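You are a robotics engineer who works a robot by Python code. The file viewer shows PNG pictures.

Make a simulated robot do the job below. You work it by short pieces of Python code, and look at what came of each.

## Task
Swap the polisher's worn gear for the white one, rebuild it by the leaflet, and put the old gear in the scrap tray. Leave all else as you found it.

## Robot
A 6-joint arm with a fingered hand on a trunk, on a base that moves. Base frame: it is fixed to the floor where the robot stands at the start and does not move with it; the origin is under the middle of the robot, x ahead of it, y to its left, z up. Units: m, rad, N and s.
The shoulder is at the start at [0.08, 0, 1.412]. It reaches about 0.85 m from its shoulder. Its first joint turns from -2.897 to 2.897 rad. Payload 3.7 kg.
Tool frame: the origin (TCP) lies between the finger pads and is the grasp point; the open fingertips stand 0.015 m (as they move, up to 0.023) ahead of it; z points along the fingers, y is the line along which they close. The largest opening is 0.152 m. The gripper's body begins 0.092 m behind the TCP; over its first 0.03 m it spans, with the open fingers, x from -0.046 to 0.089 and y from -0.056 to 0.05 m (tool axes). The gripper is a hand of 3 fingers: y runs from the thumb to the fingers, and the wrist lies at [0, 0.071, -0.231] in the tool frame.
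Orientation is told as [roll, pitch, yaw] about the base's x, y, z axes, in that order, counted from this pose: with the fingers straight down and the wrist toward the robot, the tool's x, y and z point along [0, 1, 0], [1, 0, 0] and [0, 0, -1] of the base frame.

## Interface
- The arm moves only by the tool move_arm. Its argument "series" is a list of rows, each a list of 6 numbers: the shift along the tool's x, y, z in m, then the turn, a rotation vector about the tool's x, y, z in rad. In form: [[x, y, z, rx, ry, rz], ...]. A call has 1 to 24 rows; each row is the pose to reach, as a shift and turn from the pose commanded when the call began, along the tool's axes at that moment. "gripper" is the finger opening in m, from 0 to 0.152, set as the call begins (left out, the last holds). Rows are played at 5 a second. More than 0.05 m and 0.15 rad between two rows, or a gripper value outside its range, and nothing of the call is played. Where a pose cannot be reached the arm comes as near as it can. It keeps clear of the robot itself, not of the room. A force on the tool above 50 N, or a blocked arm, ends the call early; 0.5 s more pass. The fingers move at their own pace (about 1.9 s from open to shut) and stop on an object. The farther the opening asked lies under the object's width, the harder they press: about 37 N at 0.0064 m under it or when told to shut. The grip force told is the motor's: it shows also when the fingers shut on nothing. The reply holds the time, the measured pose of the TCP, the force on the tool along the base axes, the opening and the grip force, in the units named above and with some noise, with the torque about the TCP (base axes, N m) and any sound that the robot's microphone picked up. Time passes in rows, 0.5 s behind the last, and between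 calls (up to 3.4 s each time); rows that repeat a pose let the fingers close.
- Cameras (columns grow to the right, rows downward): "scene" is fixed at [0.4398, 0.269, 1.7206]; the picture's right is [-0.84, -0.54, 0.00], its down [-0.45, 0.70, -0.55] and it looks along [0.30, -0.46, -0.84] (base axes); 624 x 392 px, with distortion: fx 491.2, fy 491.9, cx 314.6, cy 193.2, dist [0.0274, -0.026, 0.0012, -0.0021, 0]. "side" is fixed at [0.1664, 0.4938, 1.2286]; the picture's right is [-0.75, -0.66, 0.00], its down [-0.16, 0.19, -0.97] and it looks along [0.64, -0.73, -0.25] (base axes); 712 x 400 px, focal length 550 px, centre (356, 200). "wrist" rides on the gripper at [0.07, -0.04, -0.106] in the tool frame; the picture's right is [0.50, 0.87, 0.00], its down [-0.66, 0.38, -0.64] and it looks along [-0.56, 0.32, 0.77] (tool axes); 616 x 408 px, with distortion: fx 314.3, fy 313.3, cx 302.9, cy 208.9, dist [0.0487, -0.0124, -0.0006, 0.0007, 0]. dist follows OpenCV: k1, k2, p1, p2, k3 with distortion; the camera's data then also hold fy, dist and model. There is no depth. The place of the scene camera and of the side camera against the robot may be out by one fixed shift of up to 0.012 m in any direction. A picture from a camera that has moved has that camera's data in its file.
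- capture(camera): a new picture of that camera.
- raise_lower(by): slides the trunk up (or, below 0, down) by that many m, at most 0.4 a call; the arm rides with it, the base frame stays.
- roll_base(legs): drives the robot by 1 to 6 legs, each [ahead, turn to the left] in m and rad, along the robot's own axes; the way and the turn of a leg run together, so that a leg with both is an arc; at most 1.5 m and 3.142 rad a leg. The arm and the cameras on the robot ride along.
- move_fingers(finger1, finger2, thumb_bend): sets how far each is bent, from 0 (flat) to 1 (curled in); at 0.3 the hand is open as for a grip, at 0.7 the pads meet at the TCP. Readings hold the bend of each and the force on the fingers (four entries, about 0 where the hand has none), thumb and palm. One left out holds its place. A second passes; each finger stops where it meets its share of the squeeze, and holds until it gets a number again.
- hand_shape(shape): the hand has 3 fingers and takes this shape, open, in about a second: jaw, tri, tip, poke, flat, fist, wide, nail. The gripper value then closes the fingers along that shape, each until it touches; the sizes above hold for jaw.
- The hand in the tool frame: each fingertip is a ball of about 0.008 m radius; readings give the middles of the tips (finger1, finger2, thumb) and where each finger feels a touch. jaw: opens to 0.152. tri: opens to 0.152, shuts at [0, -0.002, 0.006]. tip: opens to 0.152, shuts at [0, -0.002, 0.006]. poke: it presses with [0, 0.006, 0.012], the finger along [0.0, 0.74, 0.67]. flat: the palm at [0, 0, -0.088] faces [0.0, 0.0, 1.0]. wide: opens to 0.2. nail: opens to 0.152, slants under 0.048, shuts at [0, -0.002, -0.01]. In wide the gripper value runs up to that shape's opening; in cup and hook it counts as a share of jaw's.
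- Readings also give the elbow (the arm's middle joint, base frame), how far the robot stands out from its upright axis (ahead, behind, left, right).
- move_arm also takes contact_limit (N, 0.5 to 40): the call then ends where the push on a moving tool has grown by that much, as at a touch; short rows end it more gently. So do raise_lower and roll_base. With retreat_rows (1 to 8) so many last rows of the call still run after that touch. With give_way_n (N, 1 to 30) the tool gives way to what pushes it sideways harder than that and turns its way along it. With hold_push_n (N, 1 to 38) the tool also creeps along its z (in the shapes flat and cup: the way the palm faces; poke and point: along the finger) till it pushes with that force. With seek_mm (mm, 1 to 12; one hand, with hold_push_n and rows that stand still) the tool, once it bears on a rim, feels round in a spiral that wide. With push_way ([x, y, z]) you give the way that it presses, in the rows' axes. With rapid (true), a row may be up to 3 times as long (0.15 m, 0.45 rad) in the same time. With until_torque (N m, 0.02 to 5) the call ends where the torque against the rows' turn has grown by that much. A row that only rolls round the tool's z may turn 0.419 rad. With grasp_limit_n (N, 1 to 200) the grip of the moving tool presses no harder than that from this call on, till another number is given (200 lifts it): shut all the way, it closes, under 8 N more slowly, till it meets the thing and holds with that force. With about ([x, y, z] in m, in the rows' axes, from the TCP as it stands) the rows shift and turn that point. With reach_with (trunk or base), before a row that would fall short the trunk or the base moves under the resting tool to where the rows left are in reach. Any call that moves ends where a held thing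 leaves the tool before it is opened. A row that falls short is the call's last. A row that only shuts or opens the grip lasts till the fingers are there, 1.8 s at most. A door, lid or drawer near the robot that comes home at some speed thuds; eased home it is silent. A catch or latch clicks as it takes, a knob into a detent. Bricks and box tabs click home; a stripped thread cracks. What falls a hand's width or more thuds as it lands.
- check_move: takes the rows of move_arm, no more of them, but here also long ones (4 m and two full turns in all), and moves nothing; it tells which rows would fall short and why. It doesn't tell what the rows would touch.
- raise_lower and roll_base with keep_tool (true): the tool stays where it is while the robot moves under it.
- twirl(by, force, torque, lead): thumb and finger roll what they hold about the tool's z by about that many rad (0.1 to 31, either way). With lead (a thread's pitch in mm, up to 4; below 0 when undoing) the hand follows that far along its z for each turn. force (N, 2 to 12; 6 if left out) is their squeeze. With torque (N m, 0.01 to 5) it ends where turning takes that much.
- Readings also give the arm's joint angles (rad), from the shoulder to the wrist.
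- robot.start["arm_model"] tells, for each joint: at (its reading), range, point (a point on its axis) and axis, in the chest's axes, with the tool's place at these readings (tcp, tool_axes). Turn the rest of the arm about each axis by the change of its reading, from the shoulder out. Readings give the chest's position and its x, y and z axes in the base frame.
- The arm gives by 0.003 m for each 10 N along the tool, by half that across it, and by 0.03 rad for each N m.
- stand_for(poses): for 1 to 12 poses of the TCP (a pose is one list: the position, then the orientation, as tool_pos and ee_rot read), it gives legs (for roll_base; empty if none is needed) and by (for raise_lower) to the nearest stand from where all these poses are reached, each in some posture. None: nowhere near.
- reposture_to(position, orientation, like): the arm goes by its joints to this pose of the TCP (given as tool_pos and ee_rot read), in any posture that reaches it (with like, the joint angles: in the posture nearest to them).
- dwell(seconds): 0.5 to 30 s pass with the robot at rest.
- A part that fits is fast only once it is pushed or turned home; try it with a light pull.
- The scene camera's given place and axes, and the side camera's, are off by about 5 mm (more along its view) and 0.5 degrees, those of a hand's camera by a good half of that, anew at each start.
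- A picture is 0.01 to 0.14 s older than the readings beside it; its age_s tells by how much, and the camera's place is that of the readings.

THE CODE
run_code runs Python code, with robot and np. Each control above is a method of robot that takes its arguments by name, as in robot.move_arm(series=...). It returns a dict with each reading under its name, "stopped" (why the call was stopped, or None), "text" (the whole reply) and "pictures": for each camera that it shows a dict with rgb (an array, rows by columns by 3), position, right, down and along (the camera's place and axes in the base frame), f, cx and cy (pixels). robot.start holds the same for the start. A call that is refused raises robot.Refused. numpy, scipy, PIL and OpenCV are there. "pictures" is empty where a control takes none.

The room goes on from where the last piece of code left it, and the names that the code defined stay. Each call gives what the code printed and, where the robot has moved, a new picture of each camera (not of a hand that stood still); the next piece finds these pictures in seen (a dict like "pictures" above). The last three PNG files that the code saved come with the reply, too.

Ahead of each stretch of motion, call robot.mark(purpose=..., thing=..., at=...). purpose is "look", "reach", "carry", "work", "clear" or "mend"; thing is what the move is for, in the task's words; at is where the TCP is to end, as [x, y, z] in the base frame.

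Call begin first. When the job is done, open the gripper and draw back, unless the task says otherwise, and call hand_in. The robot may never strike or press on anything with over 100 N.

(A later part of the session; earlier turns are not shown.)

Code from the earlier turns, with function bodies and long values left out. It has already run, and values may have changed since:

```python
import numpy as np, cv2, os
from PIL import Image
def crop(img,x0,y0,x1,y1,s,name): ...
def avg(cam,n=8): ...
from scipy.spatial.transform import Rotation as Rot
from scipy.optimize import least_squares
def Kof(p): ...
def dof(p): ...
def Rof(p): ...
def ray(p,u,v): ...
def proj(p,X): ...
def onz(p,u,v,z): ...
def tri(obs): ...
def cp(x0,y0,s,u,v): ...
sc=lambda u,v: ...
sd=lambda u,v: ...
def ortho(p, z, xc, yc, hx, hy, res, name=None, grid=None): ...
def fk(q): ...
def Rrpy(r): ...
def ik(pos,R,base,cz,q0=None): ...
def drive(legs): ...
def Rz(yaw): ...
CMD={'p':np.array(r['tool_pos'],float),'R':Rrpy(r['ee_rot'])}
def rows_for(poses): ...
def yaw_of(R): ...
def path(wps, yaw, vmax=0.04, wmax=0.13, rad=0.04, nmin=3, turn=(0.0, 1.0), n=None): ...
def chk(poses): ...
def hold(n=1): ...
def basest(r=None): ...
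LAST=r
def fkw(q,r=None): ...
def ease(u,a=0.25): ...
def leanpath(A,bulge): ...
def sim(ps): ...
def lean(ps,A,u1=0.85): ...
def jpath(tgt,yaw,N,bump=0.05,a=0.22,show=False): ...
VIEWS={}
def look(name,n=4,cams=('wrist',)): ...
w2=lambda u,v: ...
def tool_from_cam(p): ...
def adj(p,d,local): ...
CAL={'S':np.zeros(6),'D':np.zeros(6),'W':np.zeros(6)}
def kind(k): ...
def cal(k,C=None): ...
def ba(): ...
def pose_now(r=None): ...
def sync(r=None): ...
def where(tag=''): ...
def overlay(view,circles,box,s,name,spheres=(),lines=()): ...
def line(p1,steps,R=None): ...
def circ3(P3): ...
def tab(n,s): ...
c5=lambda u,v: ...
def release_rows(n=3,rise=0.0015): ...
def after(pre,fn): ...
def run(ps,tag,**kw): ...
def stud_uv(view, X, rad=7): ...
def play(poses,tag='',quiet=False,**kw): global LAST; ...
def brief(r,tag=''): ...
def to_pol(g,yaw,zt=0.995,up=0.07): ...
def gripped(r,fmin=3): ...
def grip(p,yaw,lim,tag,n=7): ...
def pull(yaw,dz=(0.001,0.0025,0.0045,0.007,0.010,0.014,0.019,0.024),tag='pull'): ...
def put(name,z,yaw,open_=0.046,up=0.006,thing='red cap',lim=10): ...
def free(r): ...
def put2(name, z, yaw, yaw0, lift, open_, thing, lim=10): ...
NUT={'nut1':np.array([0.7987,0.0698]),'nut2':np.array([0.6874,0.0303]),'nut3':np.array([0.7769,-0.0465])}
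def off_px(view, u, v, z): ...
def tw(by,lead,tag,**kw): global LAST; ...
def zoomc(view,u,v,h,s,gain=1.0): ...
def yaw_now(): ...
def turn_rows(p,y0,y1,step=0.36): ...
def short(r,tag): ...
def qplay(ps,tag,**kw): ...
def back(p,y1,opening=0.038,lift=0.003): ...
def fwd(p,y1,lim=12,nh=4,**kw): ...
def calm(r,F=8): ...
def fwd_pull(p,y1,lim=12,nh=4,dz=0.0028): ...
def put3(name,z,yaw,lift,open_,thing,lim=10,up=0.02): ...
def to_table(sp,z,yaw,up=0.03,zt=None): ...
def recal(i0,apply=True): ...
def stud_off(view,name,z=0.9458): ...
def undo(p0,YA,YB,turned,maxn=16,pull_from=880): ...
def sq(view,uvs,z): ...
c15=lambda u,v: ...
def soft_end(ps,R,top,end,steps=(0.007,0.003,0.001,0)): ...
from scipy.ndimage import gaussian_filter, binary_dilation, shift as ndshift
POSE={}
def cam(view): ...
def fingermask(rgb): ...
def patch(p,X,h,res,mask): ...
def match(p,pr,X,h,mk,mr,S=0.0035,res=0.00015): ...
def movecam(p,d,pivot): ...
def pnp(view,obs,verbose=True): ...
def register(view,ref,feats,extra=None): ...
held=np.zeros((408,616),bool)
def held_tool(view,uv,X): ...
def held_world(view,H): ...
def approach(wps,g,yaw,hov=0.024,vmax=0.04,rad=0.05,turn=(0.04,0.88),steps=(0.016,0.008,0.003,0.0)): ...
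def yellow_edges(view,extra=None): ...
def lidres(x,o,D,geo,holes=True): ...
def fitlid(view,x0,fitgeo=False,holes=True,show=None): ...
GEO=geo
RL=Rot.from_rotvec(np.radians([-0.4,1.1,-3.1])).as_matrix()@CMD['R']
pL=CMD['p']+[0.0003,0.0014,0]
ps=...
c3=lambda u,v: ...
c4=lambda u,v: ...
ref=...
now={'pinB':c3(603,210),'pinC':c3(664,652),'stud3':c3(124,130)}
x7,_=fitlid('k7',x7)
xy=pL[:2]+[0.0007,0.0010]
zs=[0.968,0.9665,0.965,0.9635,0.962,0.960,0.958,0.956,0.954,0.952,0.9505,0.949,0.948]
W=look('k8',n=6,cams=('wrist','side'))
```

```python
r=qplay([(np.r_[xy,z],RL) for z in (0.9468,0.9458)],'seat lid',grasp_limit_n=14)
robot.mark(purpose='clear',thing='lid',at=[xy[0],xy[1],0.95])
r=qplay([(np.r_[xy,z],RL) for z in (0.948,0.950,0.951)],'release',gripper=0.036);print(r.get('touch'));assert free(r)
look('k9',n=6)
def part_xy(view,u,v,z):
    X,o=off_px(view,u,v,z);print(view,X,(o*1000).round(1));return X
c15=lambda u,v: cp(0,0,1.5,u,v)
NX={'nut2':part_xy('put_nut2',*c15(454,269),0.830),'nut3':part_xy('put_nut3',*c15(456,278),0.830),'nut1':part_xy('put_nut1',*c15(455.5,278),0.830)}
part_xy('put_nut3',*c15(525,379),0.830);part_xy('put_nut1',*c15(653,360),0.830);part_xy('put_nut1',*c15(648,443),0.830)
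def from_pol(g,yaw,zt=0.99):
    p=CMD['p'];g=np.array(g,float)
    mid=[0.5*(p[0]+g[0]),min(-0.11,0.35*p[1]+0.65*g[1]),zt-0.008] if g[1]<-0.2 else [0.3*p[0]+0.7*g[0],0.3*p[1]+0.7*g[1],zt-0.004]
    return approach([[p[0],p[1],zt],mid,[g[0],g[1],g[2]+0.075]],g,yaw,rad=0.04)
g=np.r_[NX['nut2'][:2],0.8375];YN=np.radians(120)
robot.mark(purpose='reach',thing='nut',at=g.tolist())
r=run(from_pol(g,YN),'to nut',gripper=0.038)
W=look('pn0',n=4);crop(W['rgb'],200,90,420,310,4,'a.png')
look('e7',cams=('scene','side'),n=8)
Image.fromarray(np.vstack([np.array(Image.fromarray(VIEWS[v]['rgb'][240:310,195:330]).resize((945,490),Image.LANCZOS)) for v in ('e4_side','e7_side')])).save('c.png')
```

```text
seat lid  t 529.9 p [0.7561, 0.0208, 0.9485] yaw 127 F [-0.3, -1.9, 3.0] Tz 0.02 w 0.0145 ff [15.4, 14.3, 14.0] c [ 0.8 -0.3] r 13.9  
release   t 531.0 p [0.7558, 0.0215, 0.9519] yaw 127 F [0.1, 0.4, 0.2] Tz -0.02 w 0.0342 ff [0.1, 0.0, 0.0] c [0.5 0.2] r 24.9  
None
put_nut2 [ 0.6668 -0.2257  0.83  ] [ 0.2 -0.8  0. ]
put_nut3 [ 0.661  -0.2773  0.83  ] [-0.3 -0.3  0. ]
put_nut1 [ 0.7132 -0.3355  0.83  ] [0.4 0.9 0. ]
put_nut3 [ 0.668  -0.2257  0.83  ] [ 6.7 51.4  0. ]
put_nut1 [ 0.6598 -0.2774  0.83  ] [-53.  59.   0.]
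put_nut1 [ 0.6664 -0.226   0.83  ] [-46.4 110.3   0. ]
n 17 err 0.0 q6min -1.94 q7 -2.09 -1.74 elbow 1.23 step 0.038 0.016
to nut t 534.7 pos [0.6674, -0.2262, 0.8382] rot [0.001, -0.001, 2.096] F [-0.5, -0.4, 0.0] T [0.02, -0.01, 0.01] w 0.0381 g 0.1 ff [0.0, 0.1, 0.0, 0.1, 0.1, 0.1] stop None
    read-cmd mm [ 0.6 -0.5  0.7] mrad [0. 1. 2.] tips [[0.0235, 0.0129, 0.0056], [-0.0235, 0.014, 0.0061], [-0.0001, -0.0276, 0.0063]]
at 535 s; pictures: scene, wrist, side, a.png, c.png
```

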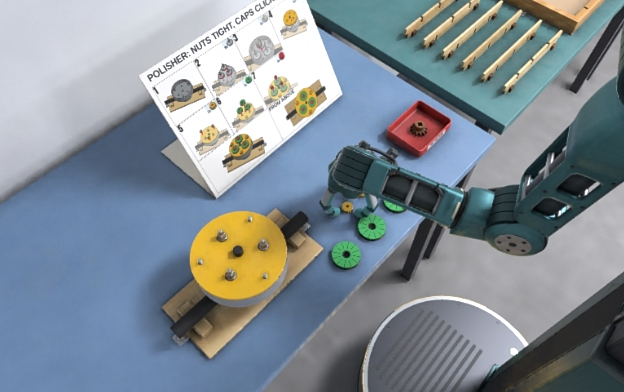

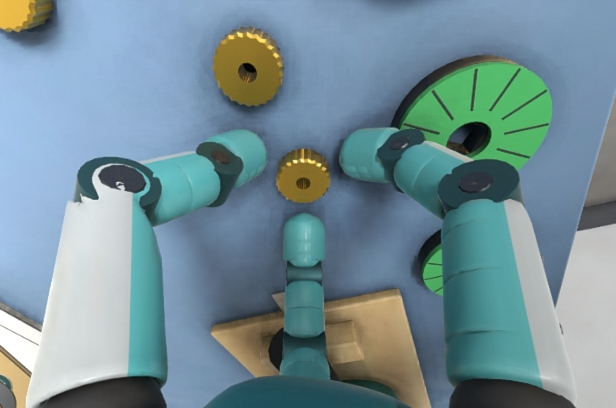

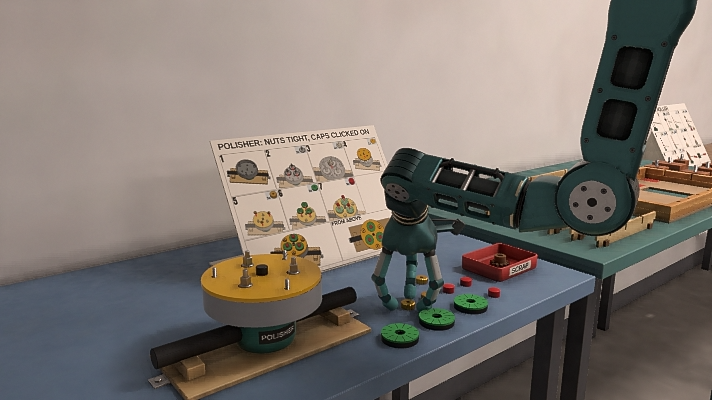

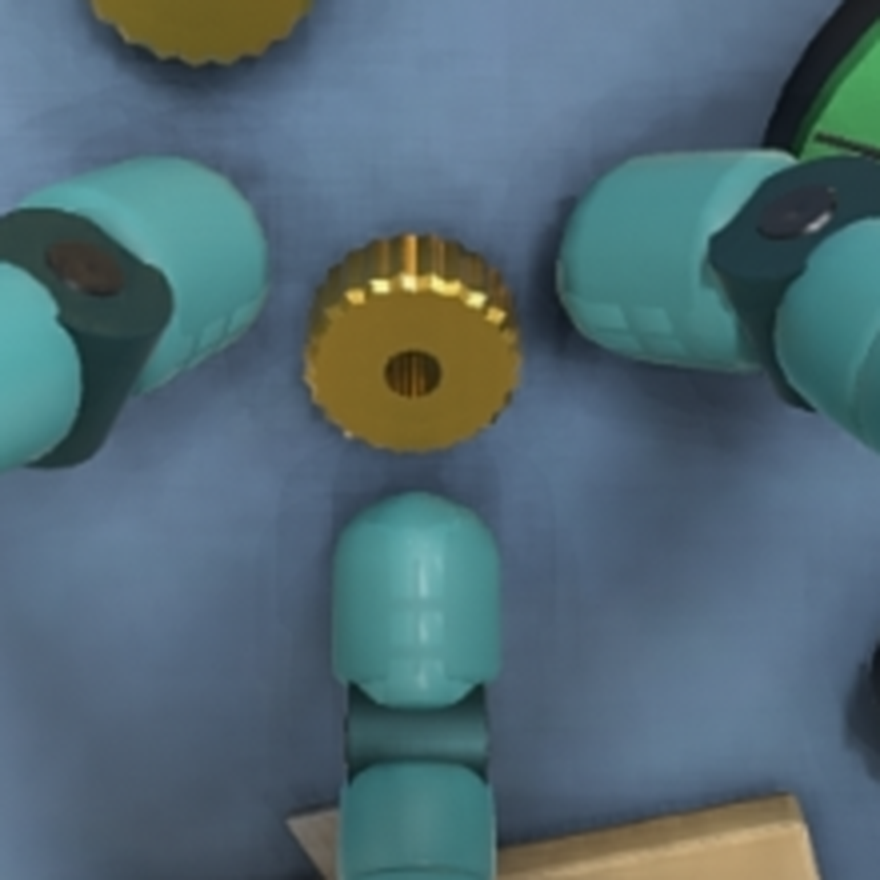

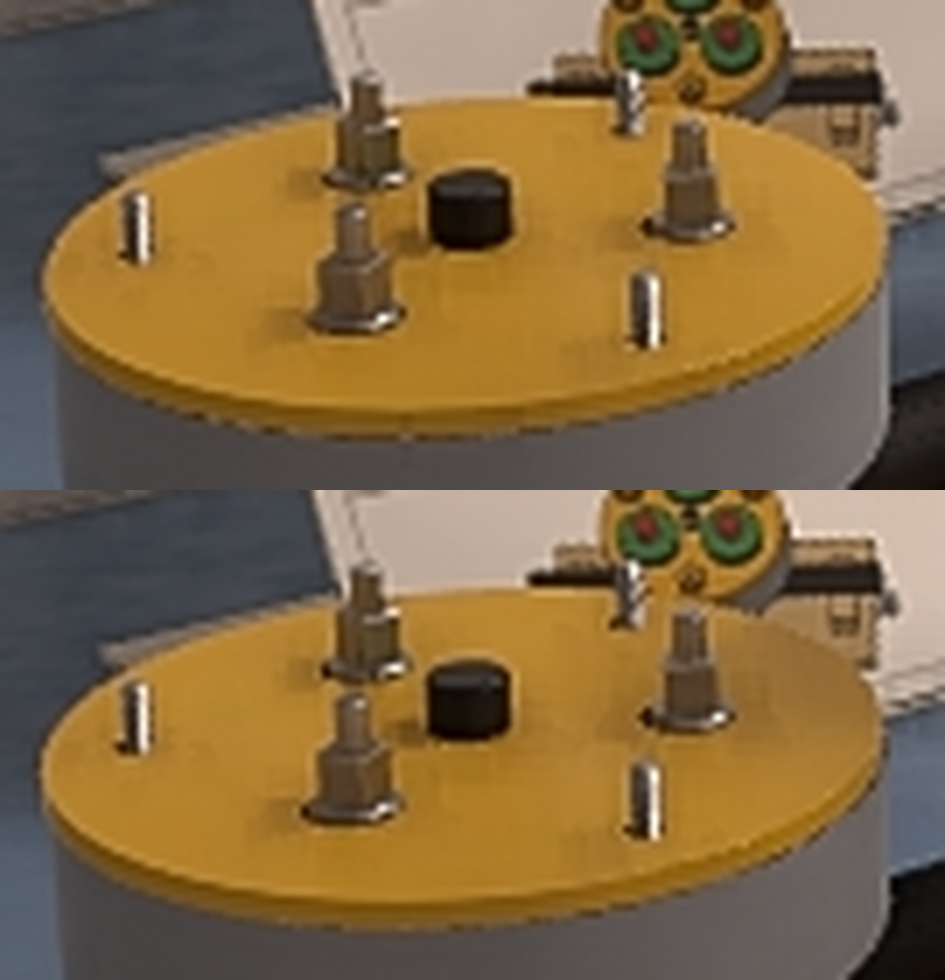

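```python
g=g+[0.0003,0,-0.0018]
r=qplay([(g,Rz(YN))],'down');print(r.get('touch'))
r=grip(g,YN,12,'grip nut',n=6);assert gripped(r,4)
W=look('pn1',n=4)
robot.mark(purpose='carry',thing='nut',at=[*NUT['nut2'],0.953])
assert circ3(r['fingertips'])[1]>0.0158
NUT={'nut1':np.array([0.7983,0.0700]),'nut2':np.array([0.6873,0.0308]),'nut3':np.array([0.7772,-0.0460])}
def carry_up(g,yaw,zt=0.99,hov=0.016,steps=(0.008,0.003,0.0)):
    p=CMD['p'].copy();g=np.array(g,float)
    mid=[0.4*p[0]+0.6*g[0],min(-0.125,0.4*p[1]+0.6*g[1]),zt-0.004] if p[1]<-0.2 else [0.7*p[0]+0.3*g[0],0.7*p[1]+0.3*g[1],zt-0.004]
    pre=[(p+[0,0,0.004],CMD['R'].copy())]
    return after(pre,lambda:approach([p+[0,0,0.075],mid,[g[0],g[1],zt]],g,yaw,hov=hov,rad=0.04,steps=steps,turn=(0.03,0.95)))
YA,YB=np.radians(123),np.radians(199)
h=np.r_[NUT['nut2'],0.972]
ps=carry_up(h,YB,zt=0.988,hov=0.008,steps=(0.003,0.0))
r=run(ps,'carry nut');assert gripped(r,4)
W=look('pn2',n=6,cams=('wrist','side'))
Image.fromarray(np.hstack([zoomc(vw,304,172,45,6,1.3) for vw in ('pn1','pn2')])).save('a.png');crop(VIEWS['pn2_side']['rgb'],240,240,330,310,10,'c.png')
```

```text
down      t 535.3 p [0.6675, -0.2265, 0.8357] yaw 120 F [-0.7, 0.3, 0.0] Tz 0.0 w 0.0381 ff [0.0, 0.0, 0.1] c [-0.3 -0.3] r 27.3  
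None
grip nut t 537.5 pos [0.6676, -0.2264, 0.8357] rot [0.001, -0.001, 2.096] F [0.1, -0.1, -0.4] T [-0.01, 0.01, -0.01] w 0.0203 g 8.4 ff [7.5, 7.0, 0.0, 0.0, 6.7, 0.1] stop None
   >> mean force: [0.0, 0.13, 0.22]
   >> touch: [[0.0086, 0.0045, 0.0054], [-0.0108, 0.0068, 0.0067], [-0.0018, -0.0124, 0.0058]]
    read-cmd mm [ 0.5 -0.7  0. ] mrad [0. 1. 2.] tips [[0.0139, 0.0076, 0.0065], [-0.0158, 0.0088, 0.0064], [0.0006, -0.0179, 0.0059]]
n 18 err 0.0 q6min -1.64 q7 -2.86 -1.91 elbow 1.69 step 0.032 0.139
carry nut t 541.6 pos [0.6872, 0.0301, 0.9734] rot [0.002, -0.003, -2.813] F [0.0, -0.1, -0.4] T [-0.01, 0.03, 0.0] w 0.021 g 9.0 ff [7.8, 7.3, 0.0, 0.0, 6.8, 0.0] stop None
   >> touch: [[0.0087, 0.005, 0.0059], [-0.0115, 0.0071, 0.0059], [-0.0017, -0.012, 0.0056]]
    read-cmd mm [-0.1 -0.7  1.4] mrad [-3.  2. -3.] tips [[0.0139, 0.0076, 0.0065], [-0.0158, 0.0088, 0.0064], [0.0006, -0.0179, 0.0059]]
at 542 s; pictures: scene, wrist, side, a.png, c.png
```

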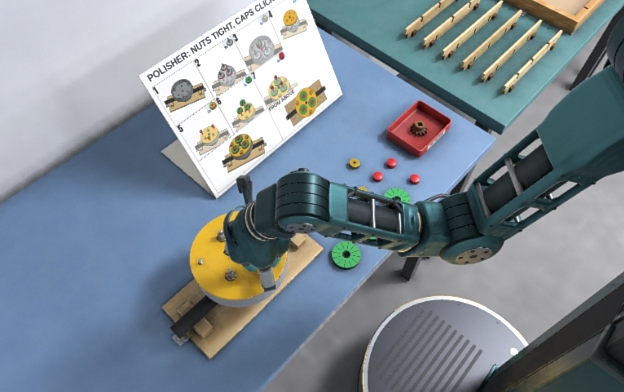

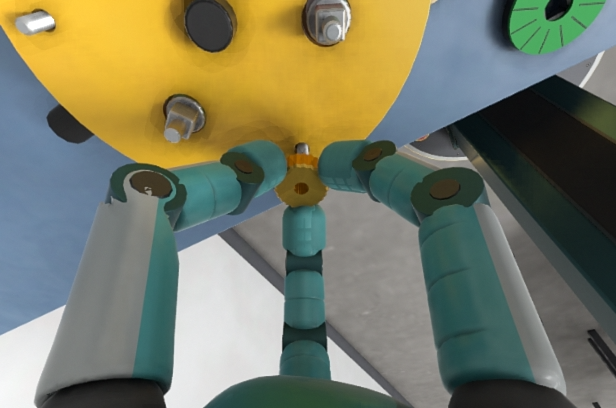

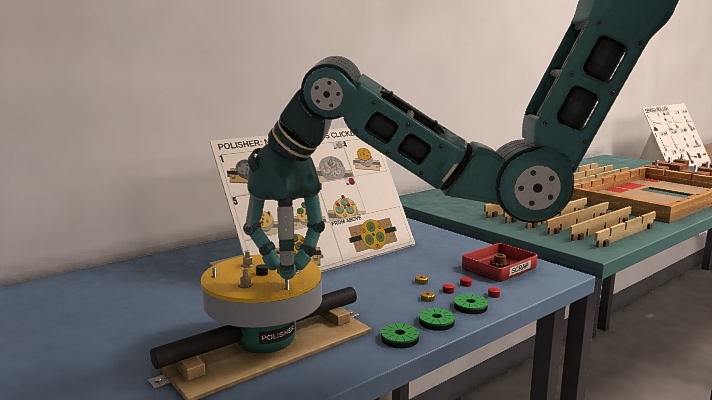

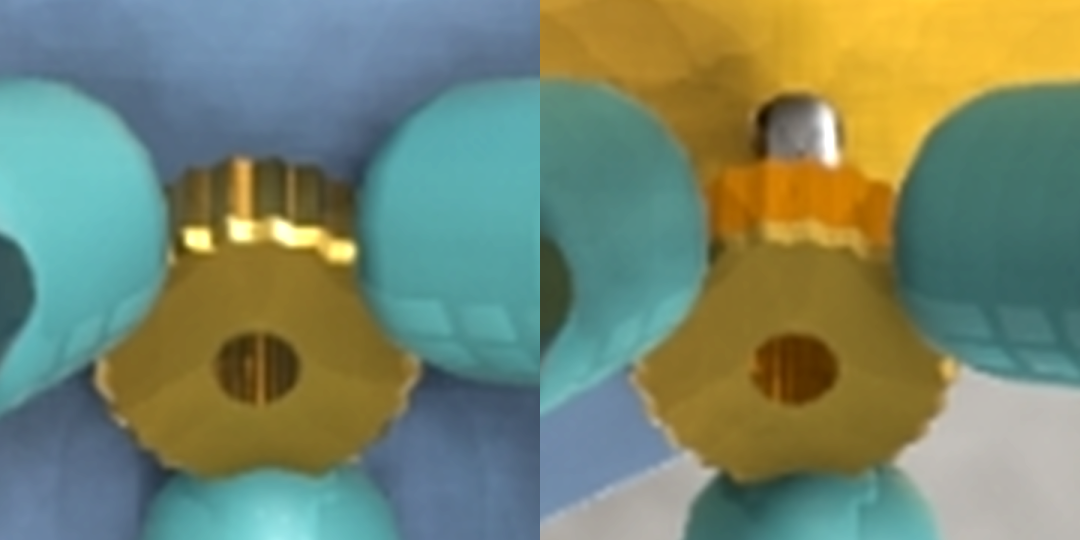

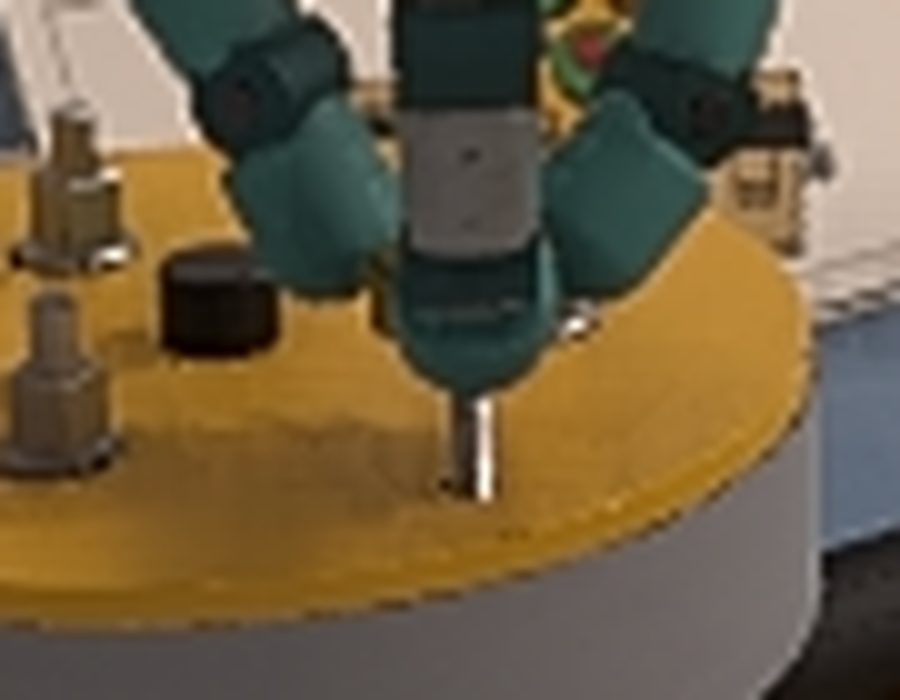

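```python
from scipy.ndimage import map_coordinates
def disc(view,X,rad,S=0.002,mask=None):
    p=cam(view);img=gaussian_filter(VIEWS[view]['rgb'].astype(float),(0.4,0.4,0));th=np.linspace(0,2*np.pi,32,endpoint=False);cs=np.c_[np.cos(th),np.sin(th)]
    u0=proj(p,X)[0]
    if not(8<u0[0]<608 and 8<u0[1]<400) or (mask is not None and mask[int(u0[1]),int(u0[0])]): return None
    def samp(C,r_):
        Pq=(C[:,None,:]+r_*cs[None]).reshape(-1,2);uv=proj(p,np.c_[Pq,np.full(len(Pq),X[2])])
        return np.stack([map_coordinates(img[...,c],[uv[:,1],uv[:,0]],order=1,mode='nearest') for c in range(3)],-1).reshape(len(C),32,3)
    c=np.array(X[:2],float)
    for span,stp in ((S,0.00025),(0.0003,0.00005)):
        g_=np.arange(-span,span+1e-9,stp);C=c+np.array([(a,b_) for a in g_ for b_ in g_])
        i1,i2,o=samp(C,rad*0.35),samp(C,rad-0.00045),samp(C,rad+0.00045)
        m=np.concatenate([i1,i2],1).mean(1,keepdims=True)
        sc_=np.sqrt(np.minimum(np.linalg.norm(o-m,axis=2),60)).mean(1)-1.0*np.sqrt(np.linalg.norm(np.concatenate([i1,i2],1)-m,axis=2)+1).mean(1)
        c=C[sc_.argmax()]
    return proj(p,np.r_[c,X[2]])[0],sc_.max()
LF={'stud1':np.array([0.7990,0.0707,0.9458]),'stud2':np.array([0.6872,0.0310,0.9458]),'stud3':np.array([0.7779,-0.0460,0.9458]),
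    'pinA':np.array([0.7995,0.0100,0.9563]),'pinB':np.array([0.7252,-0.0161,0.9563]),'pinC':np.array([0.7395,0.0612,0.9563]),'knob':np.array([0.7546,0.0186,0.9452])}
RAD={'s':0.002,'p':0.0024,'k':0.0078}
def detect(view,skip=(),held_=None,show=None,S=0.0025):
    mk=fingermask(VIEWS[view]['rgb'])
    if held_ is not None: mk=mk|held_
    out={};tiles=[]
    for k,X in LF.items():
        if k in skip: continue
        d=disc(view,X,RAD[k[0]],S,mk)
        if d is None or d[1]<1.5: continue
        out[k]=d[0]
        if show is not None:
            h_=12 if k!='knob' else 32;s_=192//(2*h_);t=zoomc(view,d[0][0],d[0][1],h_,s_,1.2).copy();cv2.drawMarker(t,(h_*s_+s_//2,h_*s_+s_//2),(255,0,0),cv2.MARKER_CROSS,14,1);cv2.putText(t,'%s %.1f'%(k,d[1]),(3,14),0,0.5,(0,0,255),1);tiles.append(t)
    if show is not None: show.append(np.hstack(tiles+[np.zeros((192,192,3),np.uint8)]*(7-len(tiles))))
    return out
sh=[];DET={}
for vw in ('k9','pn2','wg7','s5','n3_3','n1_0'):
    DET[vw]=detect(vw,skip=('knob',) if vw=='wg7' else (),held_=held if vw=='pn2' else None,show=sh)
Image.fromarray(np.vstack(sh)).save('a.png')
```

```text
at 542 s; pictures: a.png
```

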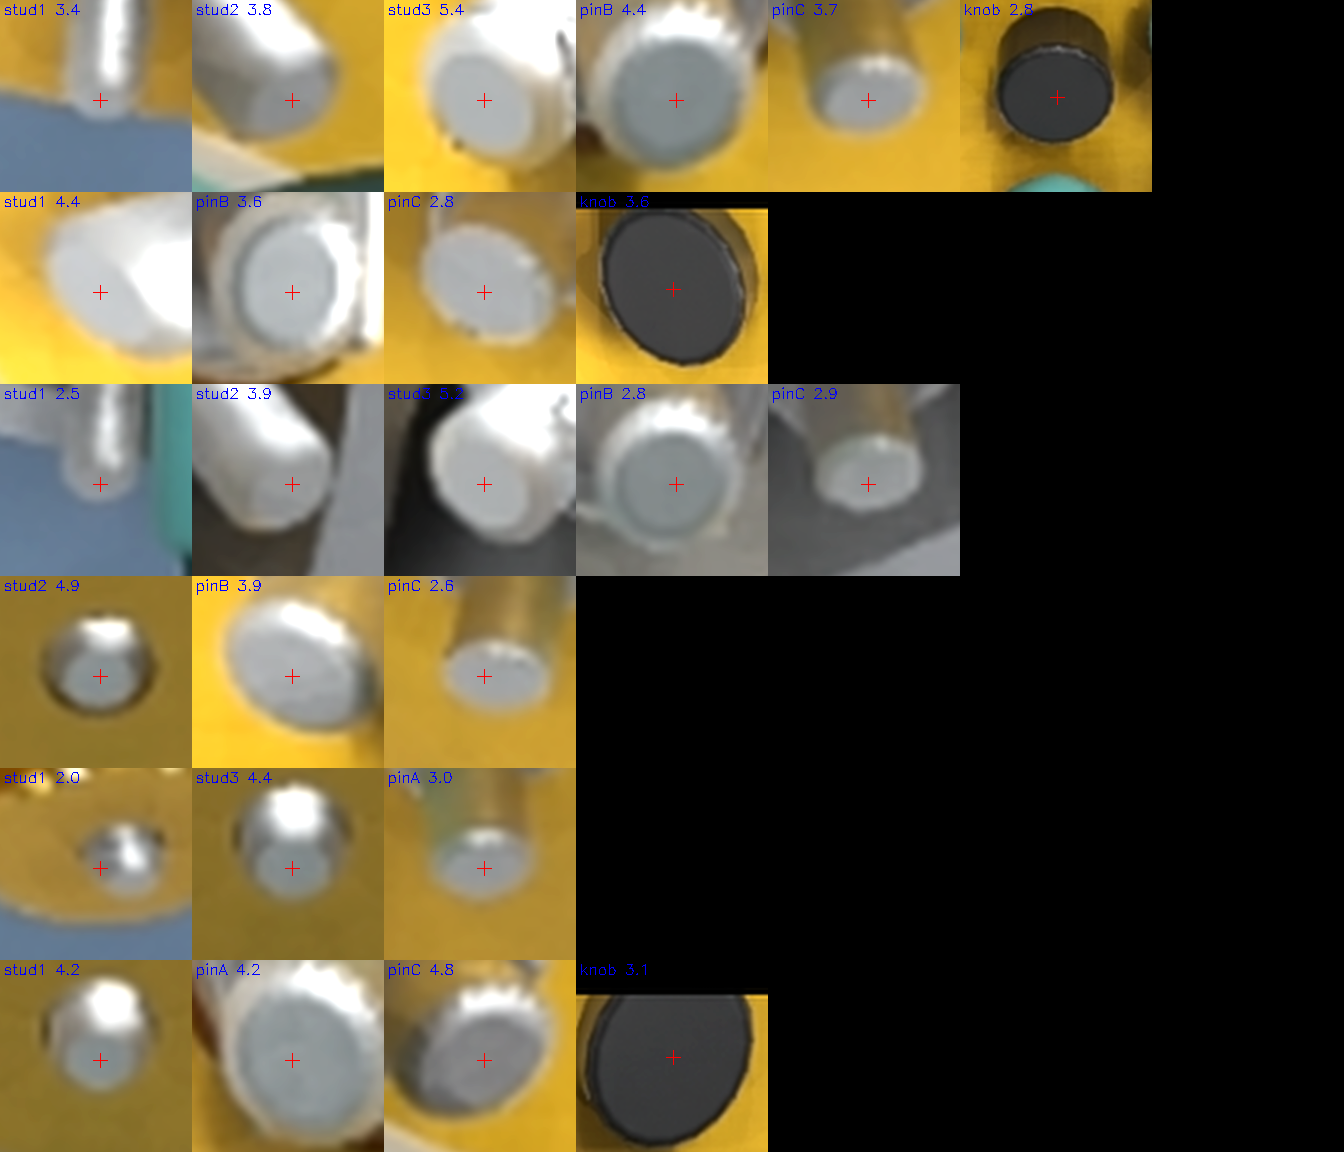

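```python
POSE_OLD=dict(POSE);POSE.clear()
vs=['k0','k8','k9','pn2','wg7','g0','g1','s0','s2','s5','n2_0','n2_6','n3_0','n3_3','n3_4','n1_0','n1_5','w19','w22','w24','w26','s6']
for vw in vs:
    sk=() if vw in('k9','pn2') else ('knob',)
    if vw=='n1_5': sk+=('stud1',)
    if vw=='s6': sk+=('stud2',)
    DET[vw]=detect(vw,skip=sk,held_=held if vw=='pn2' else None)
names=list(LF);vs=[v for v in vs if len(DET[v])>=2]
piv={v:tool_from_cam(VIEWS[v])[0] for v in vs}
def f(x):
    C=dict(CAL);C['W']=CAL['W']+x[:6];X=dict(zip(names,x[6:27].reshape(-1,3)));D_=x[27:].reshape(-1,6);res=[x[:3]/0.0015,x[3:6]/0.004]
    for v,d in zip(vs,D_):
        p=movecam(cal(v,C),d,piv[v]);ks=list(DET[v])
        res+= [((proj(p,np.array([X[k] for k in ks]))-np.array([DET[v][k] for k in ks]))/0.4).ravel(),d[:3]/0.0007,d[3:]/0.003]
    res.append(np.array([X[k][2]-0.9458 for k in names[:3]])/0.0003)
    res.append(np.array([X['pinA'][2]-X['pinB'][2],X['pinC'][2]-X['pinB'][2]])/0.0002)
    return np.concatenate(res)
x0=np.r_[np.zeros(6),np.concatenate([LF[k] for k in names]),np.zeros(6*len(vs))]
s=least_squares(f,x0,x_scale=0.001,loss='soft_l1',max_nfev=25)
print('dW',s.x[:6],'cost',s.cost,len(s.fun),sum(len(DET[v]) for v in vs))
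LFn=dict(zip(names,s.x[6:27].reshape(-1,3)))
for k in names: print(k,LFn[k])
print((s.x[27:].reshape(-1,6).std(0)*1000).round(2))
```

```text
dW [-0.0004 -0.0013  0.0025  0.0001 -0.0015 -0.0032] cost 85.4728431039367 295 76
stud1 [0.7989 0.0698 0.946 ]
stud2 [0.6873 0.0311 0.9456]
stud3 [ 0.7768 -0.0459  0.9459]
pinA [0.7993 0.0101 0.9548]
pinB [ 0.7251 -0.0157  0.9548]
pinC [0.7396 0.0612 0.9547]
knob [0.7551 0.0193 0.9433]
[0.58 0.52 0.43 1.56 0.85 2.62]
at 542 s; pictures: none, as the robot has not moved
```

```python
def f(x):
    C=dict(CAL);C['W']=CAL['W']+x[:6];X=dict(zip(names,x[6:27].reshape(-1,3)));D_=x[27:].reshape(-1,6);res=[x[:3]/0.0015,x[3:6]/0.004]
    for v,d in zip(vs,D_):
        p=movecam(cal(v,C),d,piv[v]);ks=list(DET[v])
        res+= [((proj(p,np.array([X[k] for k in ks]))-np.array([DET[v][k] for k in ks]))/0.4).ravel(),d[:3]/0.0007,d[3:]/0.003]
    res.append(np.array([X[k][2]-0.9479 for k in names[:3]])/0.0002)
    res.append(np.array([X['pinA'][2]-X['pinB'][2],X['pinC'][2]-X['pinB'][2]])/0.0002)
    return np.concatenate(res)
s=least_squares(f,s.x,x_scale=0.001,loss='soft_l1',max_nfev=25)
print('dW',s.x[:6],'cost',s.cost)
LF=dict(zip(names,s.x[6:27].reshape(-1,3)));CAL['W']=CAL['W']+s.x[:6]
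for k in names: print(k,LF[k])
for v,d in zip(vs,s.x[27:].reshape(-1,6)): POSE[v]=movecam(cal(v),d,piv[v]);POSE[v]['tcp']=piv[v]+d[:3]
GEO[0]=0.0857
LIDC,_=fitlid('k9',[0.7545,0.0185,0.934,0,0,0],holes=False);fitlid('pn2',[0.7545,0.0185,0.934,0,0,0],holes=False)
def locate(view,skip=(),held_=None):
    # camera pose from pin, stud and knob tops and the lid's rim
    POSE.pop(view,None);det=detect(view,skip=skip,held_=held_);p0_=cal(view);pv=tool_from_cam(VIEWS[view])[0]
    uv=yellow_edges(view);n=np.c_[cv2.undistortPoints(uv.reshape(-1,1,2).astype(float),Kof(p0_),dof(p0_))[:,0],np.ones(len(uv))]
    xl=np.r_[LIDC[:3],0,0,0];ks=list(det);d=np.zeros(6)
    er=lambda d,nn:(lambda p:lidres(xl,np.array(p['position']),nn@Rof(p),GEO,False))(movecam(p0_,d,pv))
    for th in (0.003,0.0007):
        nn=n[np.abs(er(d,n))<th];w=min(1,np.sqrt(8/max(len(nn),1)))
        g_=lambda d:np.concatenate([((proj(movecam(p0_,d,pv),np.array([LF[k] for k in ks]))-np.array([det[k] for k in ks]))/0.5).ravel() if ks else [],er(d,nn)/0.0002*w,d[:3]/0.0008,d[3:]/0.003])
        s_=least_squares(g_,d,x_scale=0.001,loss='soft_l1');d=s_.x
    POSE[view]=movecam(p0_,d,pv);POSE[view]['tcp']=pv+d[:3];sg=np.sqrt(np.diag(np.linalg.inv(s_.jac.T@s_.jac)))
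    print(view,ks,len(nn),'tcp',POSE[view]['tcp'],'d',(d*1000).round(1),'sig',(sg[:3]*1000).round(2),'res px',(np.abs(s_.fun[:2*len(ks)]*0.5).max().round(1) if ks else None))
def held_at(view,uv,tz):
    # a held point seen at uv, lying tz along the tool
    p=cam(view);o,d=ray(p,*uv);a,Rt=tool_from_cam(VIEWS[view]);a=p.get('tcp',a);zt=Rt[:,2]
    return o+d*((a+zt*tz-o)@zt)/(d@zt)
locate('pn2',held_=held)
Xn=held_at('pn2',(301.1,188.1),0.8357-0.8318);print('nut',Xn,'stud',LF['stud2'],'touch centre',POSE['pn2']['tcp']+CMD['R']@np.r_[circ3(LAST['touch'])[0],0.006])
```

```text
dW [-0.0004 -0.      0.001   0.0004 -0.0017 -0.0034] cost 84.51177223169562
stud1 [0.7989 0.0698 0.948 ]
stud2 [0.6873 0.0311 0.9478]
stud3 [ 0.7768 -0.0458  0.9479]
pinA [0.7992 0.0101 0.9569]
pinB [ 0.7251 -0.0157  0.9569]
pinC [0.7396 0.0611 0.9568]
knob [0.7551 0.0192 0.9453]
k9 centre [0.755  0.0191 0.9339] rot deg [ 0.21 -0.01 -1.46] n 202 rms mm 0.08 
pn2 centre [0.7541 0.019  0.933 ] rot deg [ 0.87 -0.81  4.47] n 373 rms mm 0.10 
pn2 ['stud1', 'pinB', 'pinC', 'knob'] 374 tcp [0.6876 0.0303 0.9734] d [-0.1 -0.1  0.6 -2.4  0.2 -0.2] sig [0.12 0.16 0.2 ] res px 0.3
nut [0.6885 0.0312 0.9695] stud [0.6873 0.0311 0.9478] touch centre [0.6871 0.0323 0.9674]
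at 542 s; pictures: none, as the robot has not moved
```

```python
import inspect
look('c0',3,cams=('wrist','side','scene'))
from PIL import Image
Image.fromarray(VIEWS['c0']['rgb']).resize((1232,816),Image.LANCZOS).save('a.png')
Image.fromarray(VIEWS['c0_side']['rgb']).resize((1424,800),Image.LANCZOS).save('b.png')
Image.fromarray(VIEWS['c0_scene']['rgb']).resize((1248,784),Image.LANCZOS).save('c.png')
```

```text
at 542 s; pictures: a.png, b.png, c.png
```

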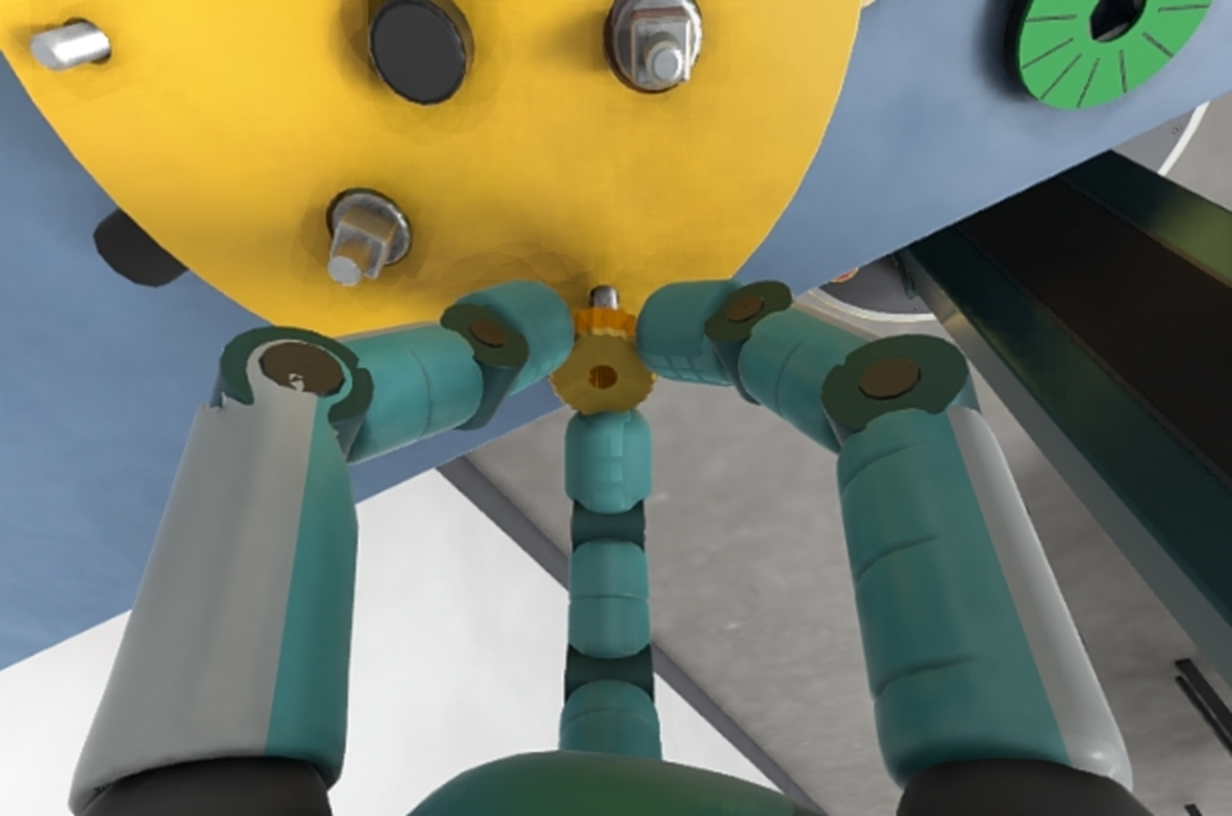

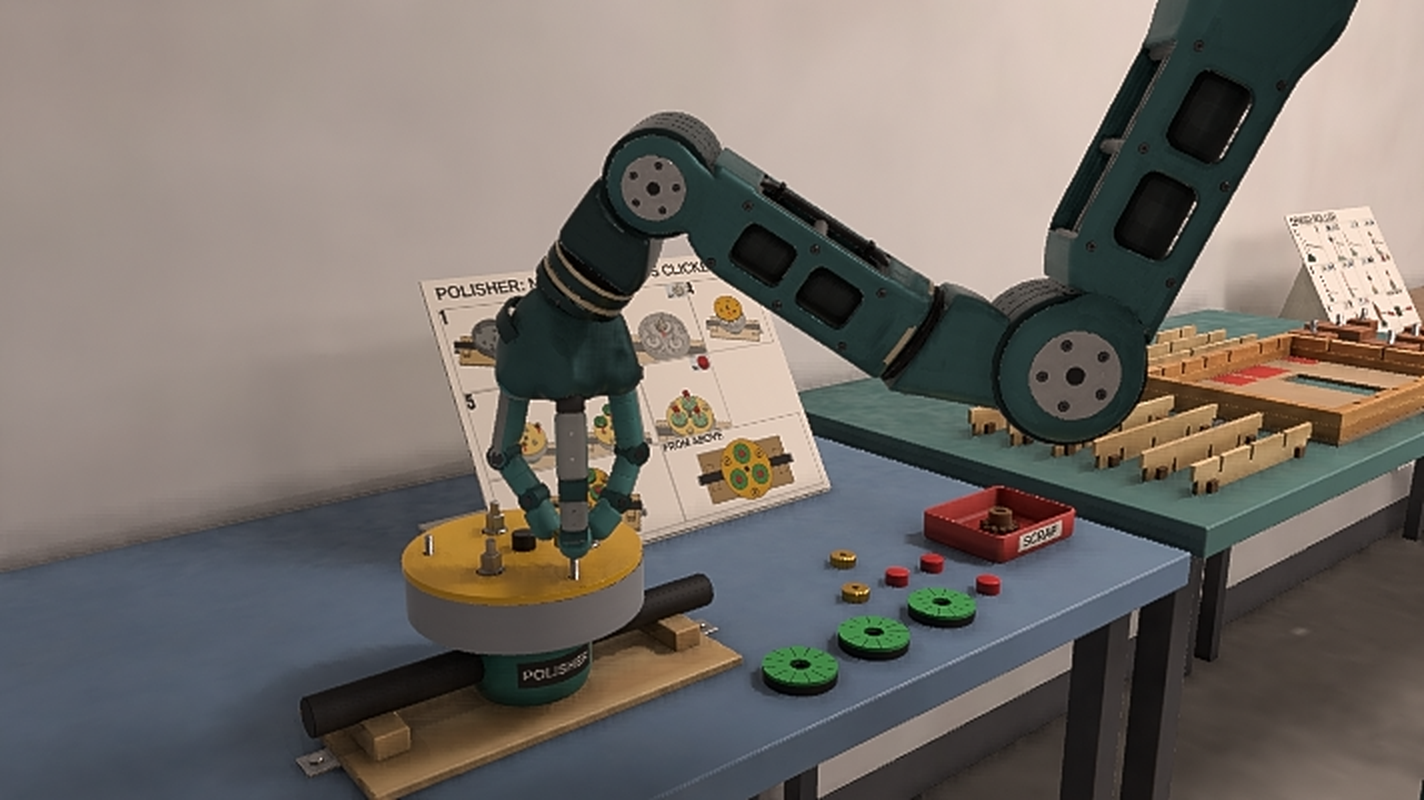

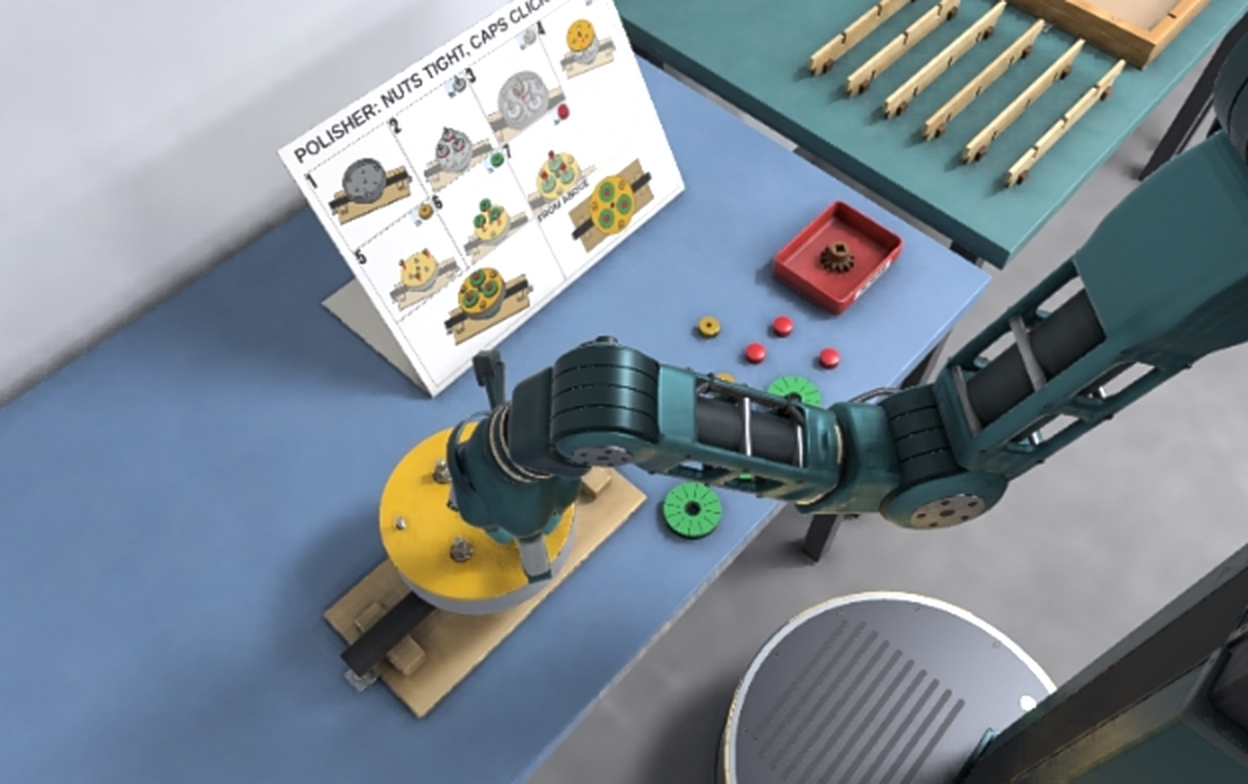

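```python
y=yaw_now()
P2=np.array([0.6867,0.0304,0.0])
robot.mark(purpose='carry',thing='nut',at=[0.687,0.031,0.953])
zs=[0.968,0.965,0.9625,0.960,0.9575,0.9555,0.954,0.953]
r=play([(P2+[0,0,z],Rz(y)) for z in zs],'lower',contact_limit=4.5)
print(r['touch'])
look('m2_0',4,cams=('wrist','side'))
a=zoomc('m2_0',304,180,60,7)
p=VIEWS['m2_0_side'];uv=proj(cal('m2_0_side') if False else p,np.array([[0.6873,0.0311,0.945]]))[0]
b=zoomc('m2_0_side',uv[0],uv[1],35,12,1.4)
Image.fromarray(np.hstack([a,b])).save('a.png')
```

```text
lower t 543.7 pos [0.6864, 0.0306, 0.9536] rot [0.002, -0.003, -2.813] F [0.3, -0.4, -0.1] T [-0.01, -0.02, -0.01] w 0.0204 g 8.5 ff [8.0, 7.0, 0.0, 0.1, 7.5, 0.1] stop None
   >> touch: [[0.0096, 0.0044, 0.006], [-0.0103, 0.007, 0.0071], [-0.0007, -0.0124, 0.0065]]
    read-cmd mm [-0.3  0.2  0.6] mrad [-3.  2. -3.] tips [[0.0139, 0.0076, 0.0065], [-0.0158, 0.0088, 0.0064], [0.0006, -0.0179, 0.0059]]
[[0.0096, 0.0044, 0.006], [-0.0103, 0.007, 0.0071], [-0.0007, -0.0124, 0.0065]]
at 544 s; pictures: scene, wrist, side, a.png
```

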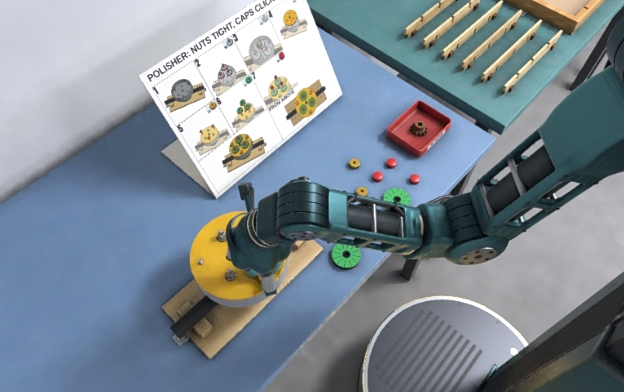

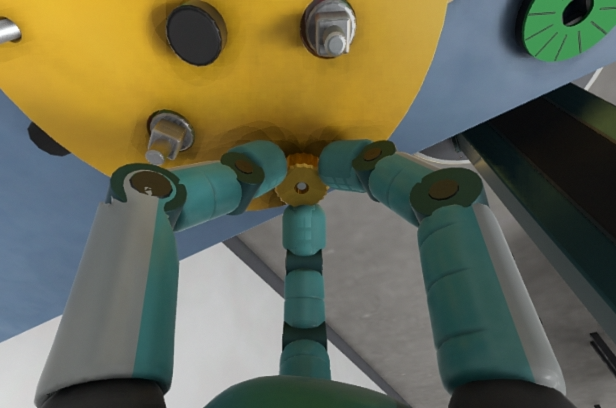

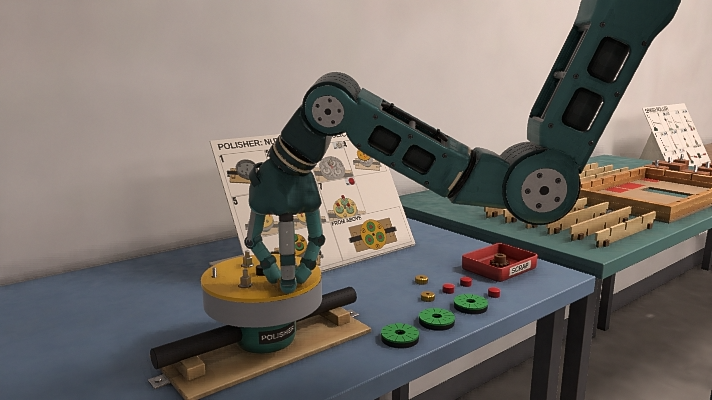

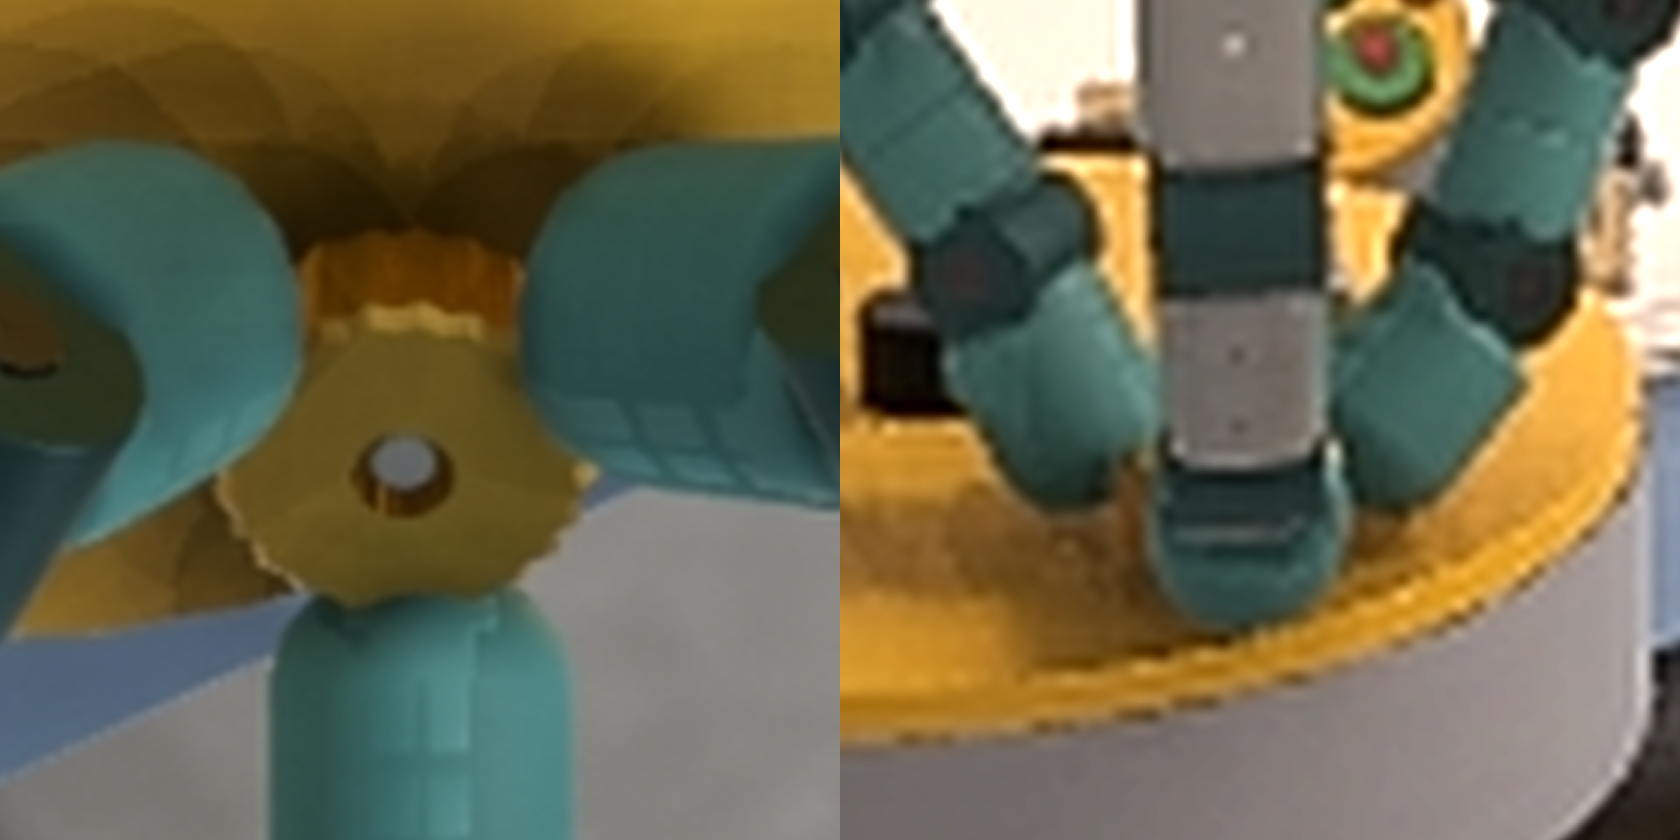

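```python
robot.mark(purpose='work',thing='nut',at=[0.687,0.031,0.950])
p=CMD['p'].copy()
r=play([(p,Rz(y))]*2+turn_rows(p,y,np.radians(123),step=0.27),'first',hold_push_n=3)
print(r['touch'])
look('m2_1',4,cams=('wrist',))
Image.fromarray(np.hstack([zoomc('m2_0',304,180,60,7),zoomc('m2_1',304,180,60,7)])).save('a.png')
```

```text
first t 545.6 pos [0.6856, 0.0316, 0.9528] rot [0.0, 0.001, 2.143] F [0.0, 0.2, 2.5] T [0.0, 0.05, 0.03] w 0.0208 g 11.9 ff [11.4, 11.2, 0.0, 0.0, 11.4, 0.0] stop None
   >> touch: [[0.0088, 0.0045, 0.0057], [-0.0106, 0.0072, 0.0064], [-0.0006, -0.0118, 0.0056]]
    read-cmd mm [0. 0. 0.] mrad [-1. -1. -4.] tips [[0.0139, 0.0076, 0.0065], [-0.0158, 0.0088, 0.0064], [0.0003, -0.0181, 0.004]]
[[0.0088, 0.0045, 0.0057], [-0.0106, 0.0072, 0.0064], [-0.0006, -0.0118, 0.0056]]
at 546 s; pictures: scene, wrist, side, a.png
```

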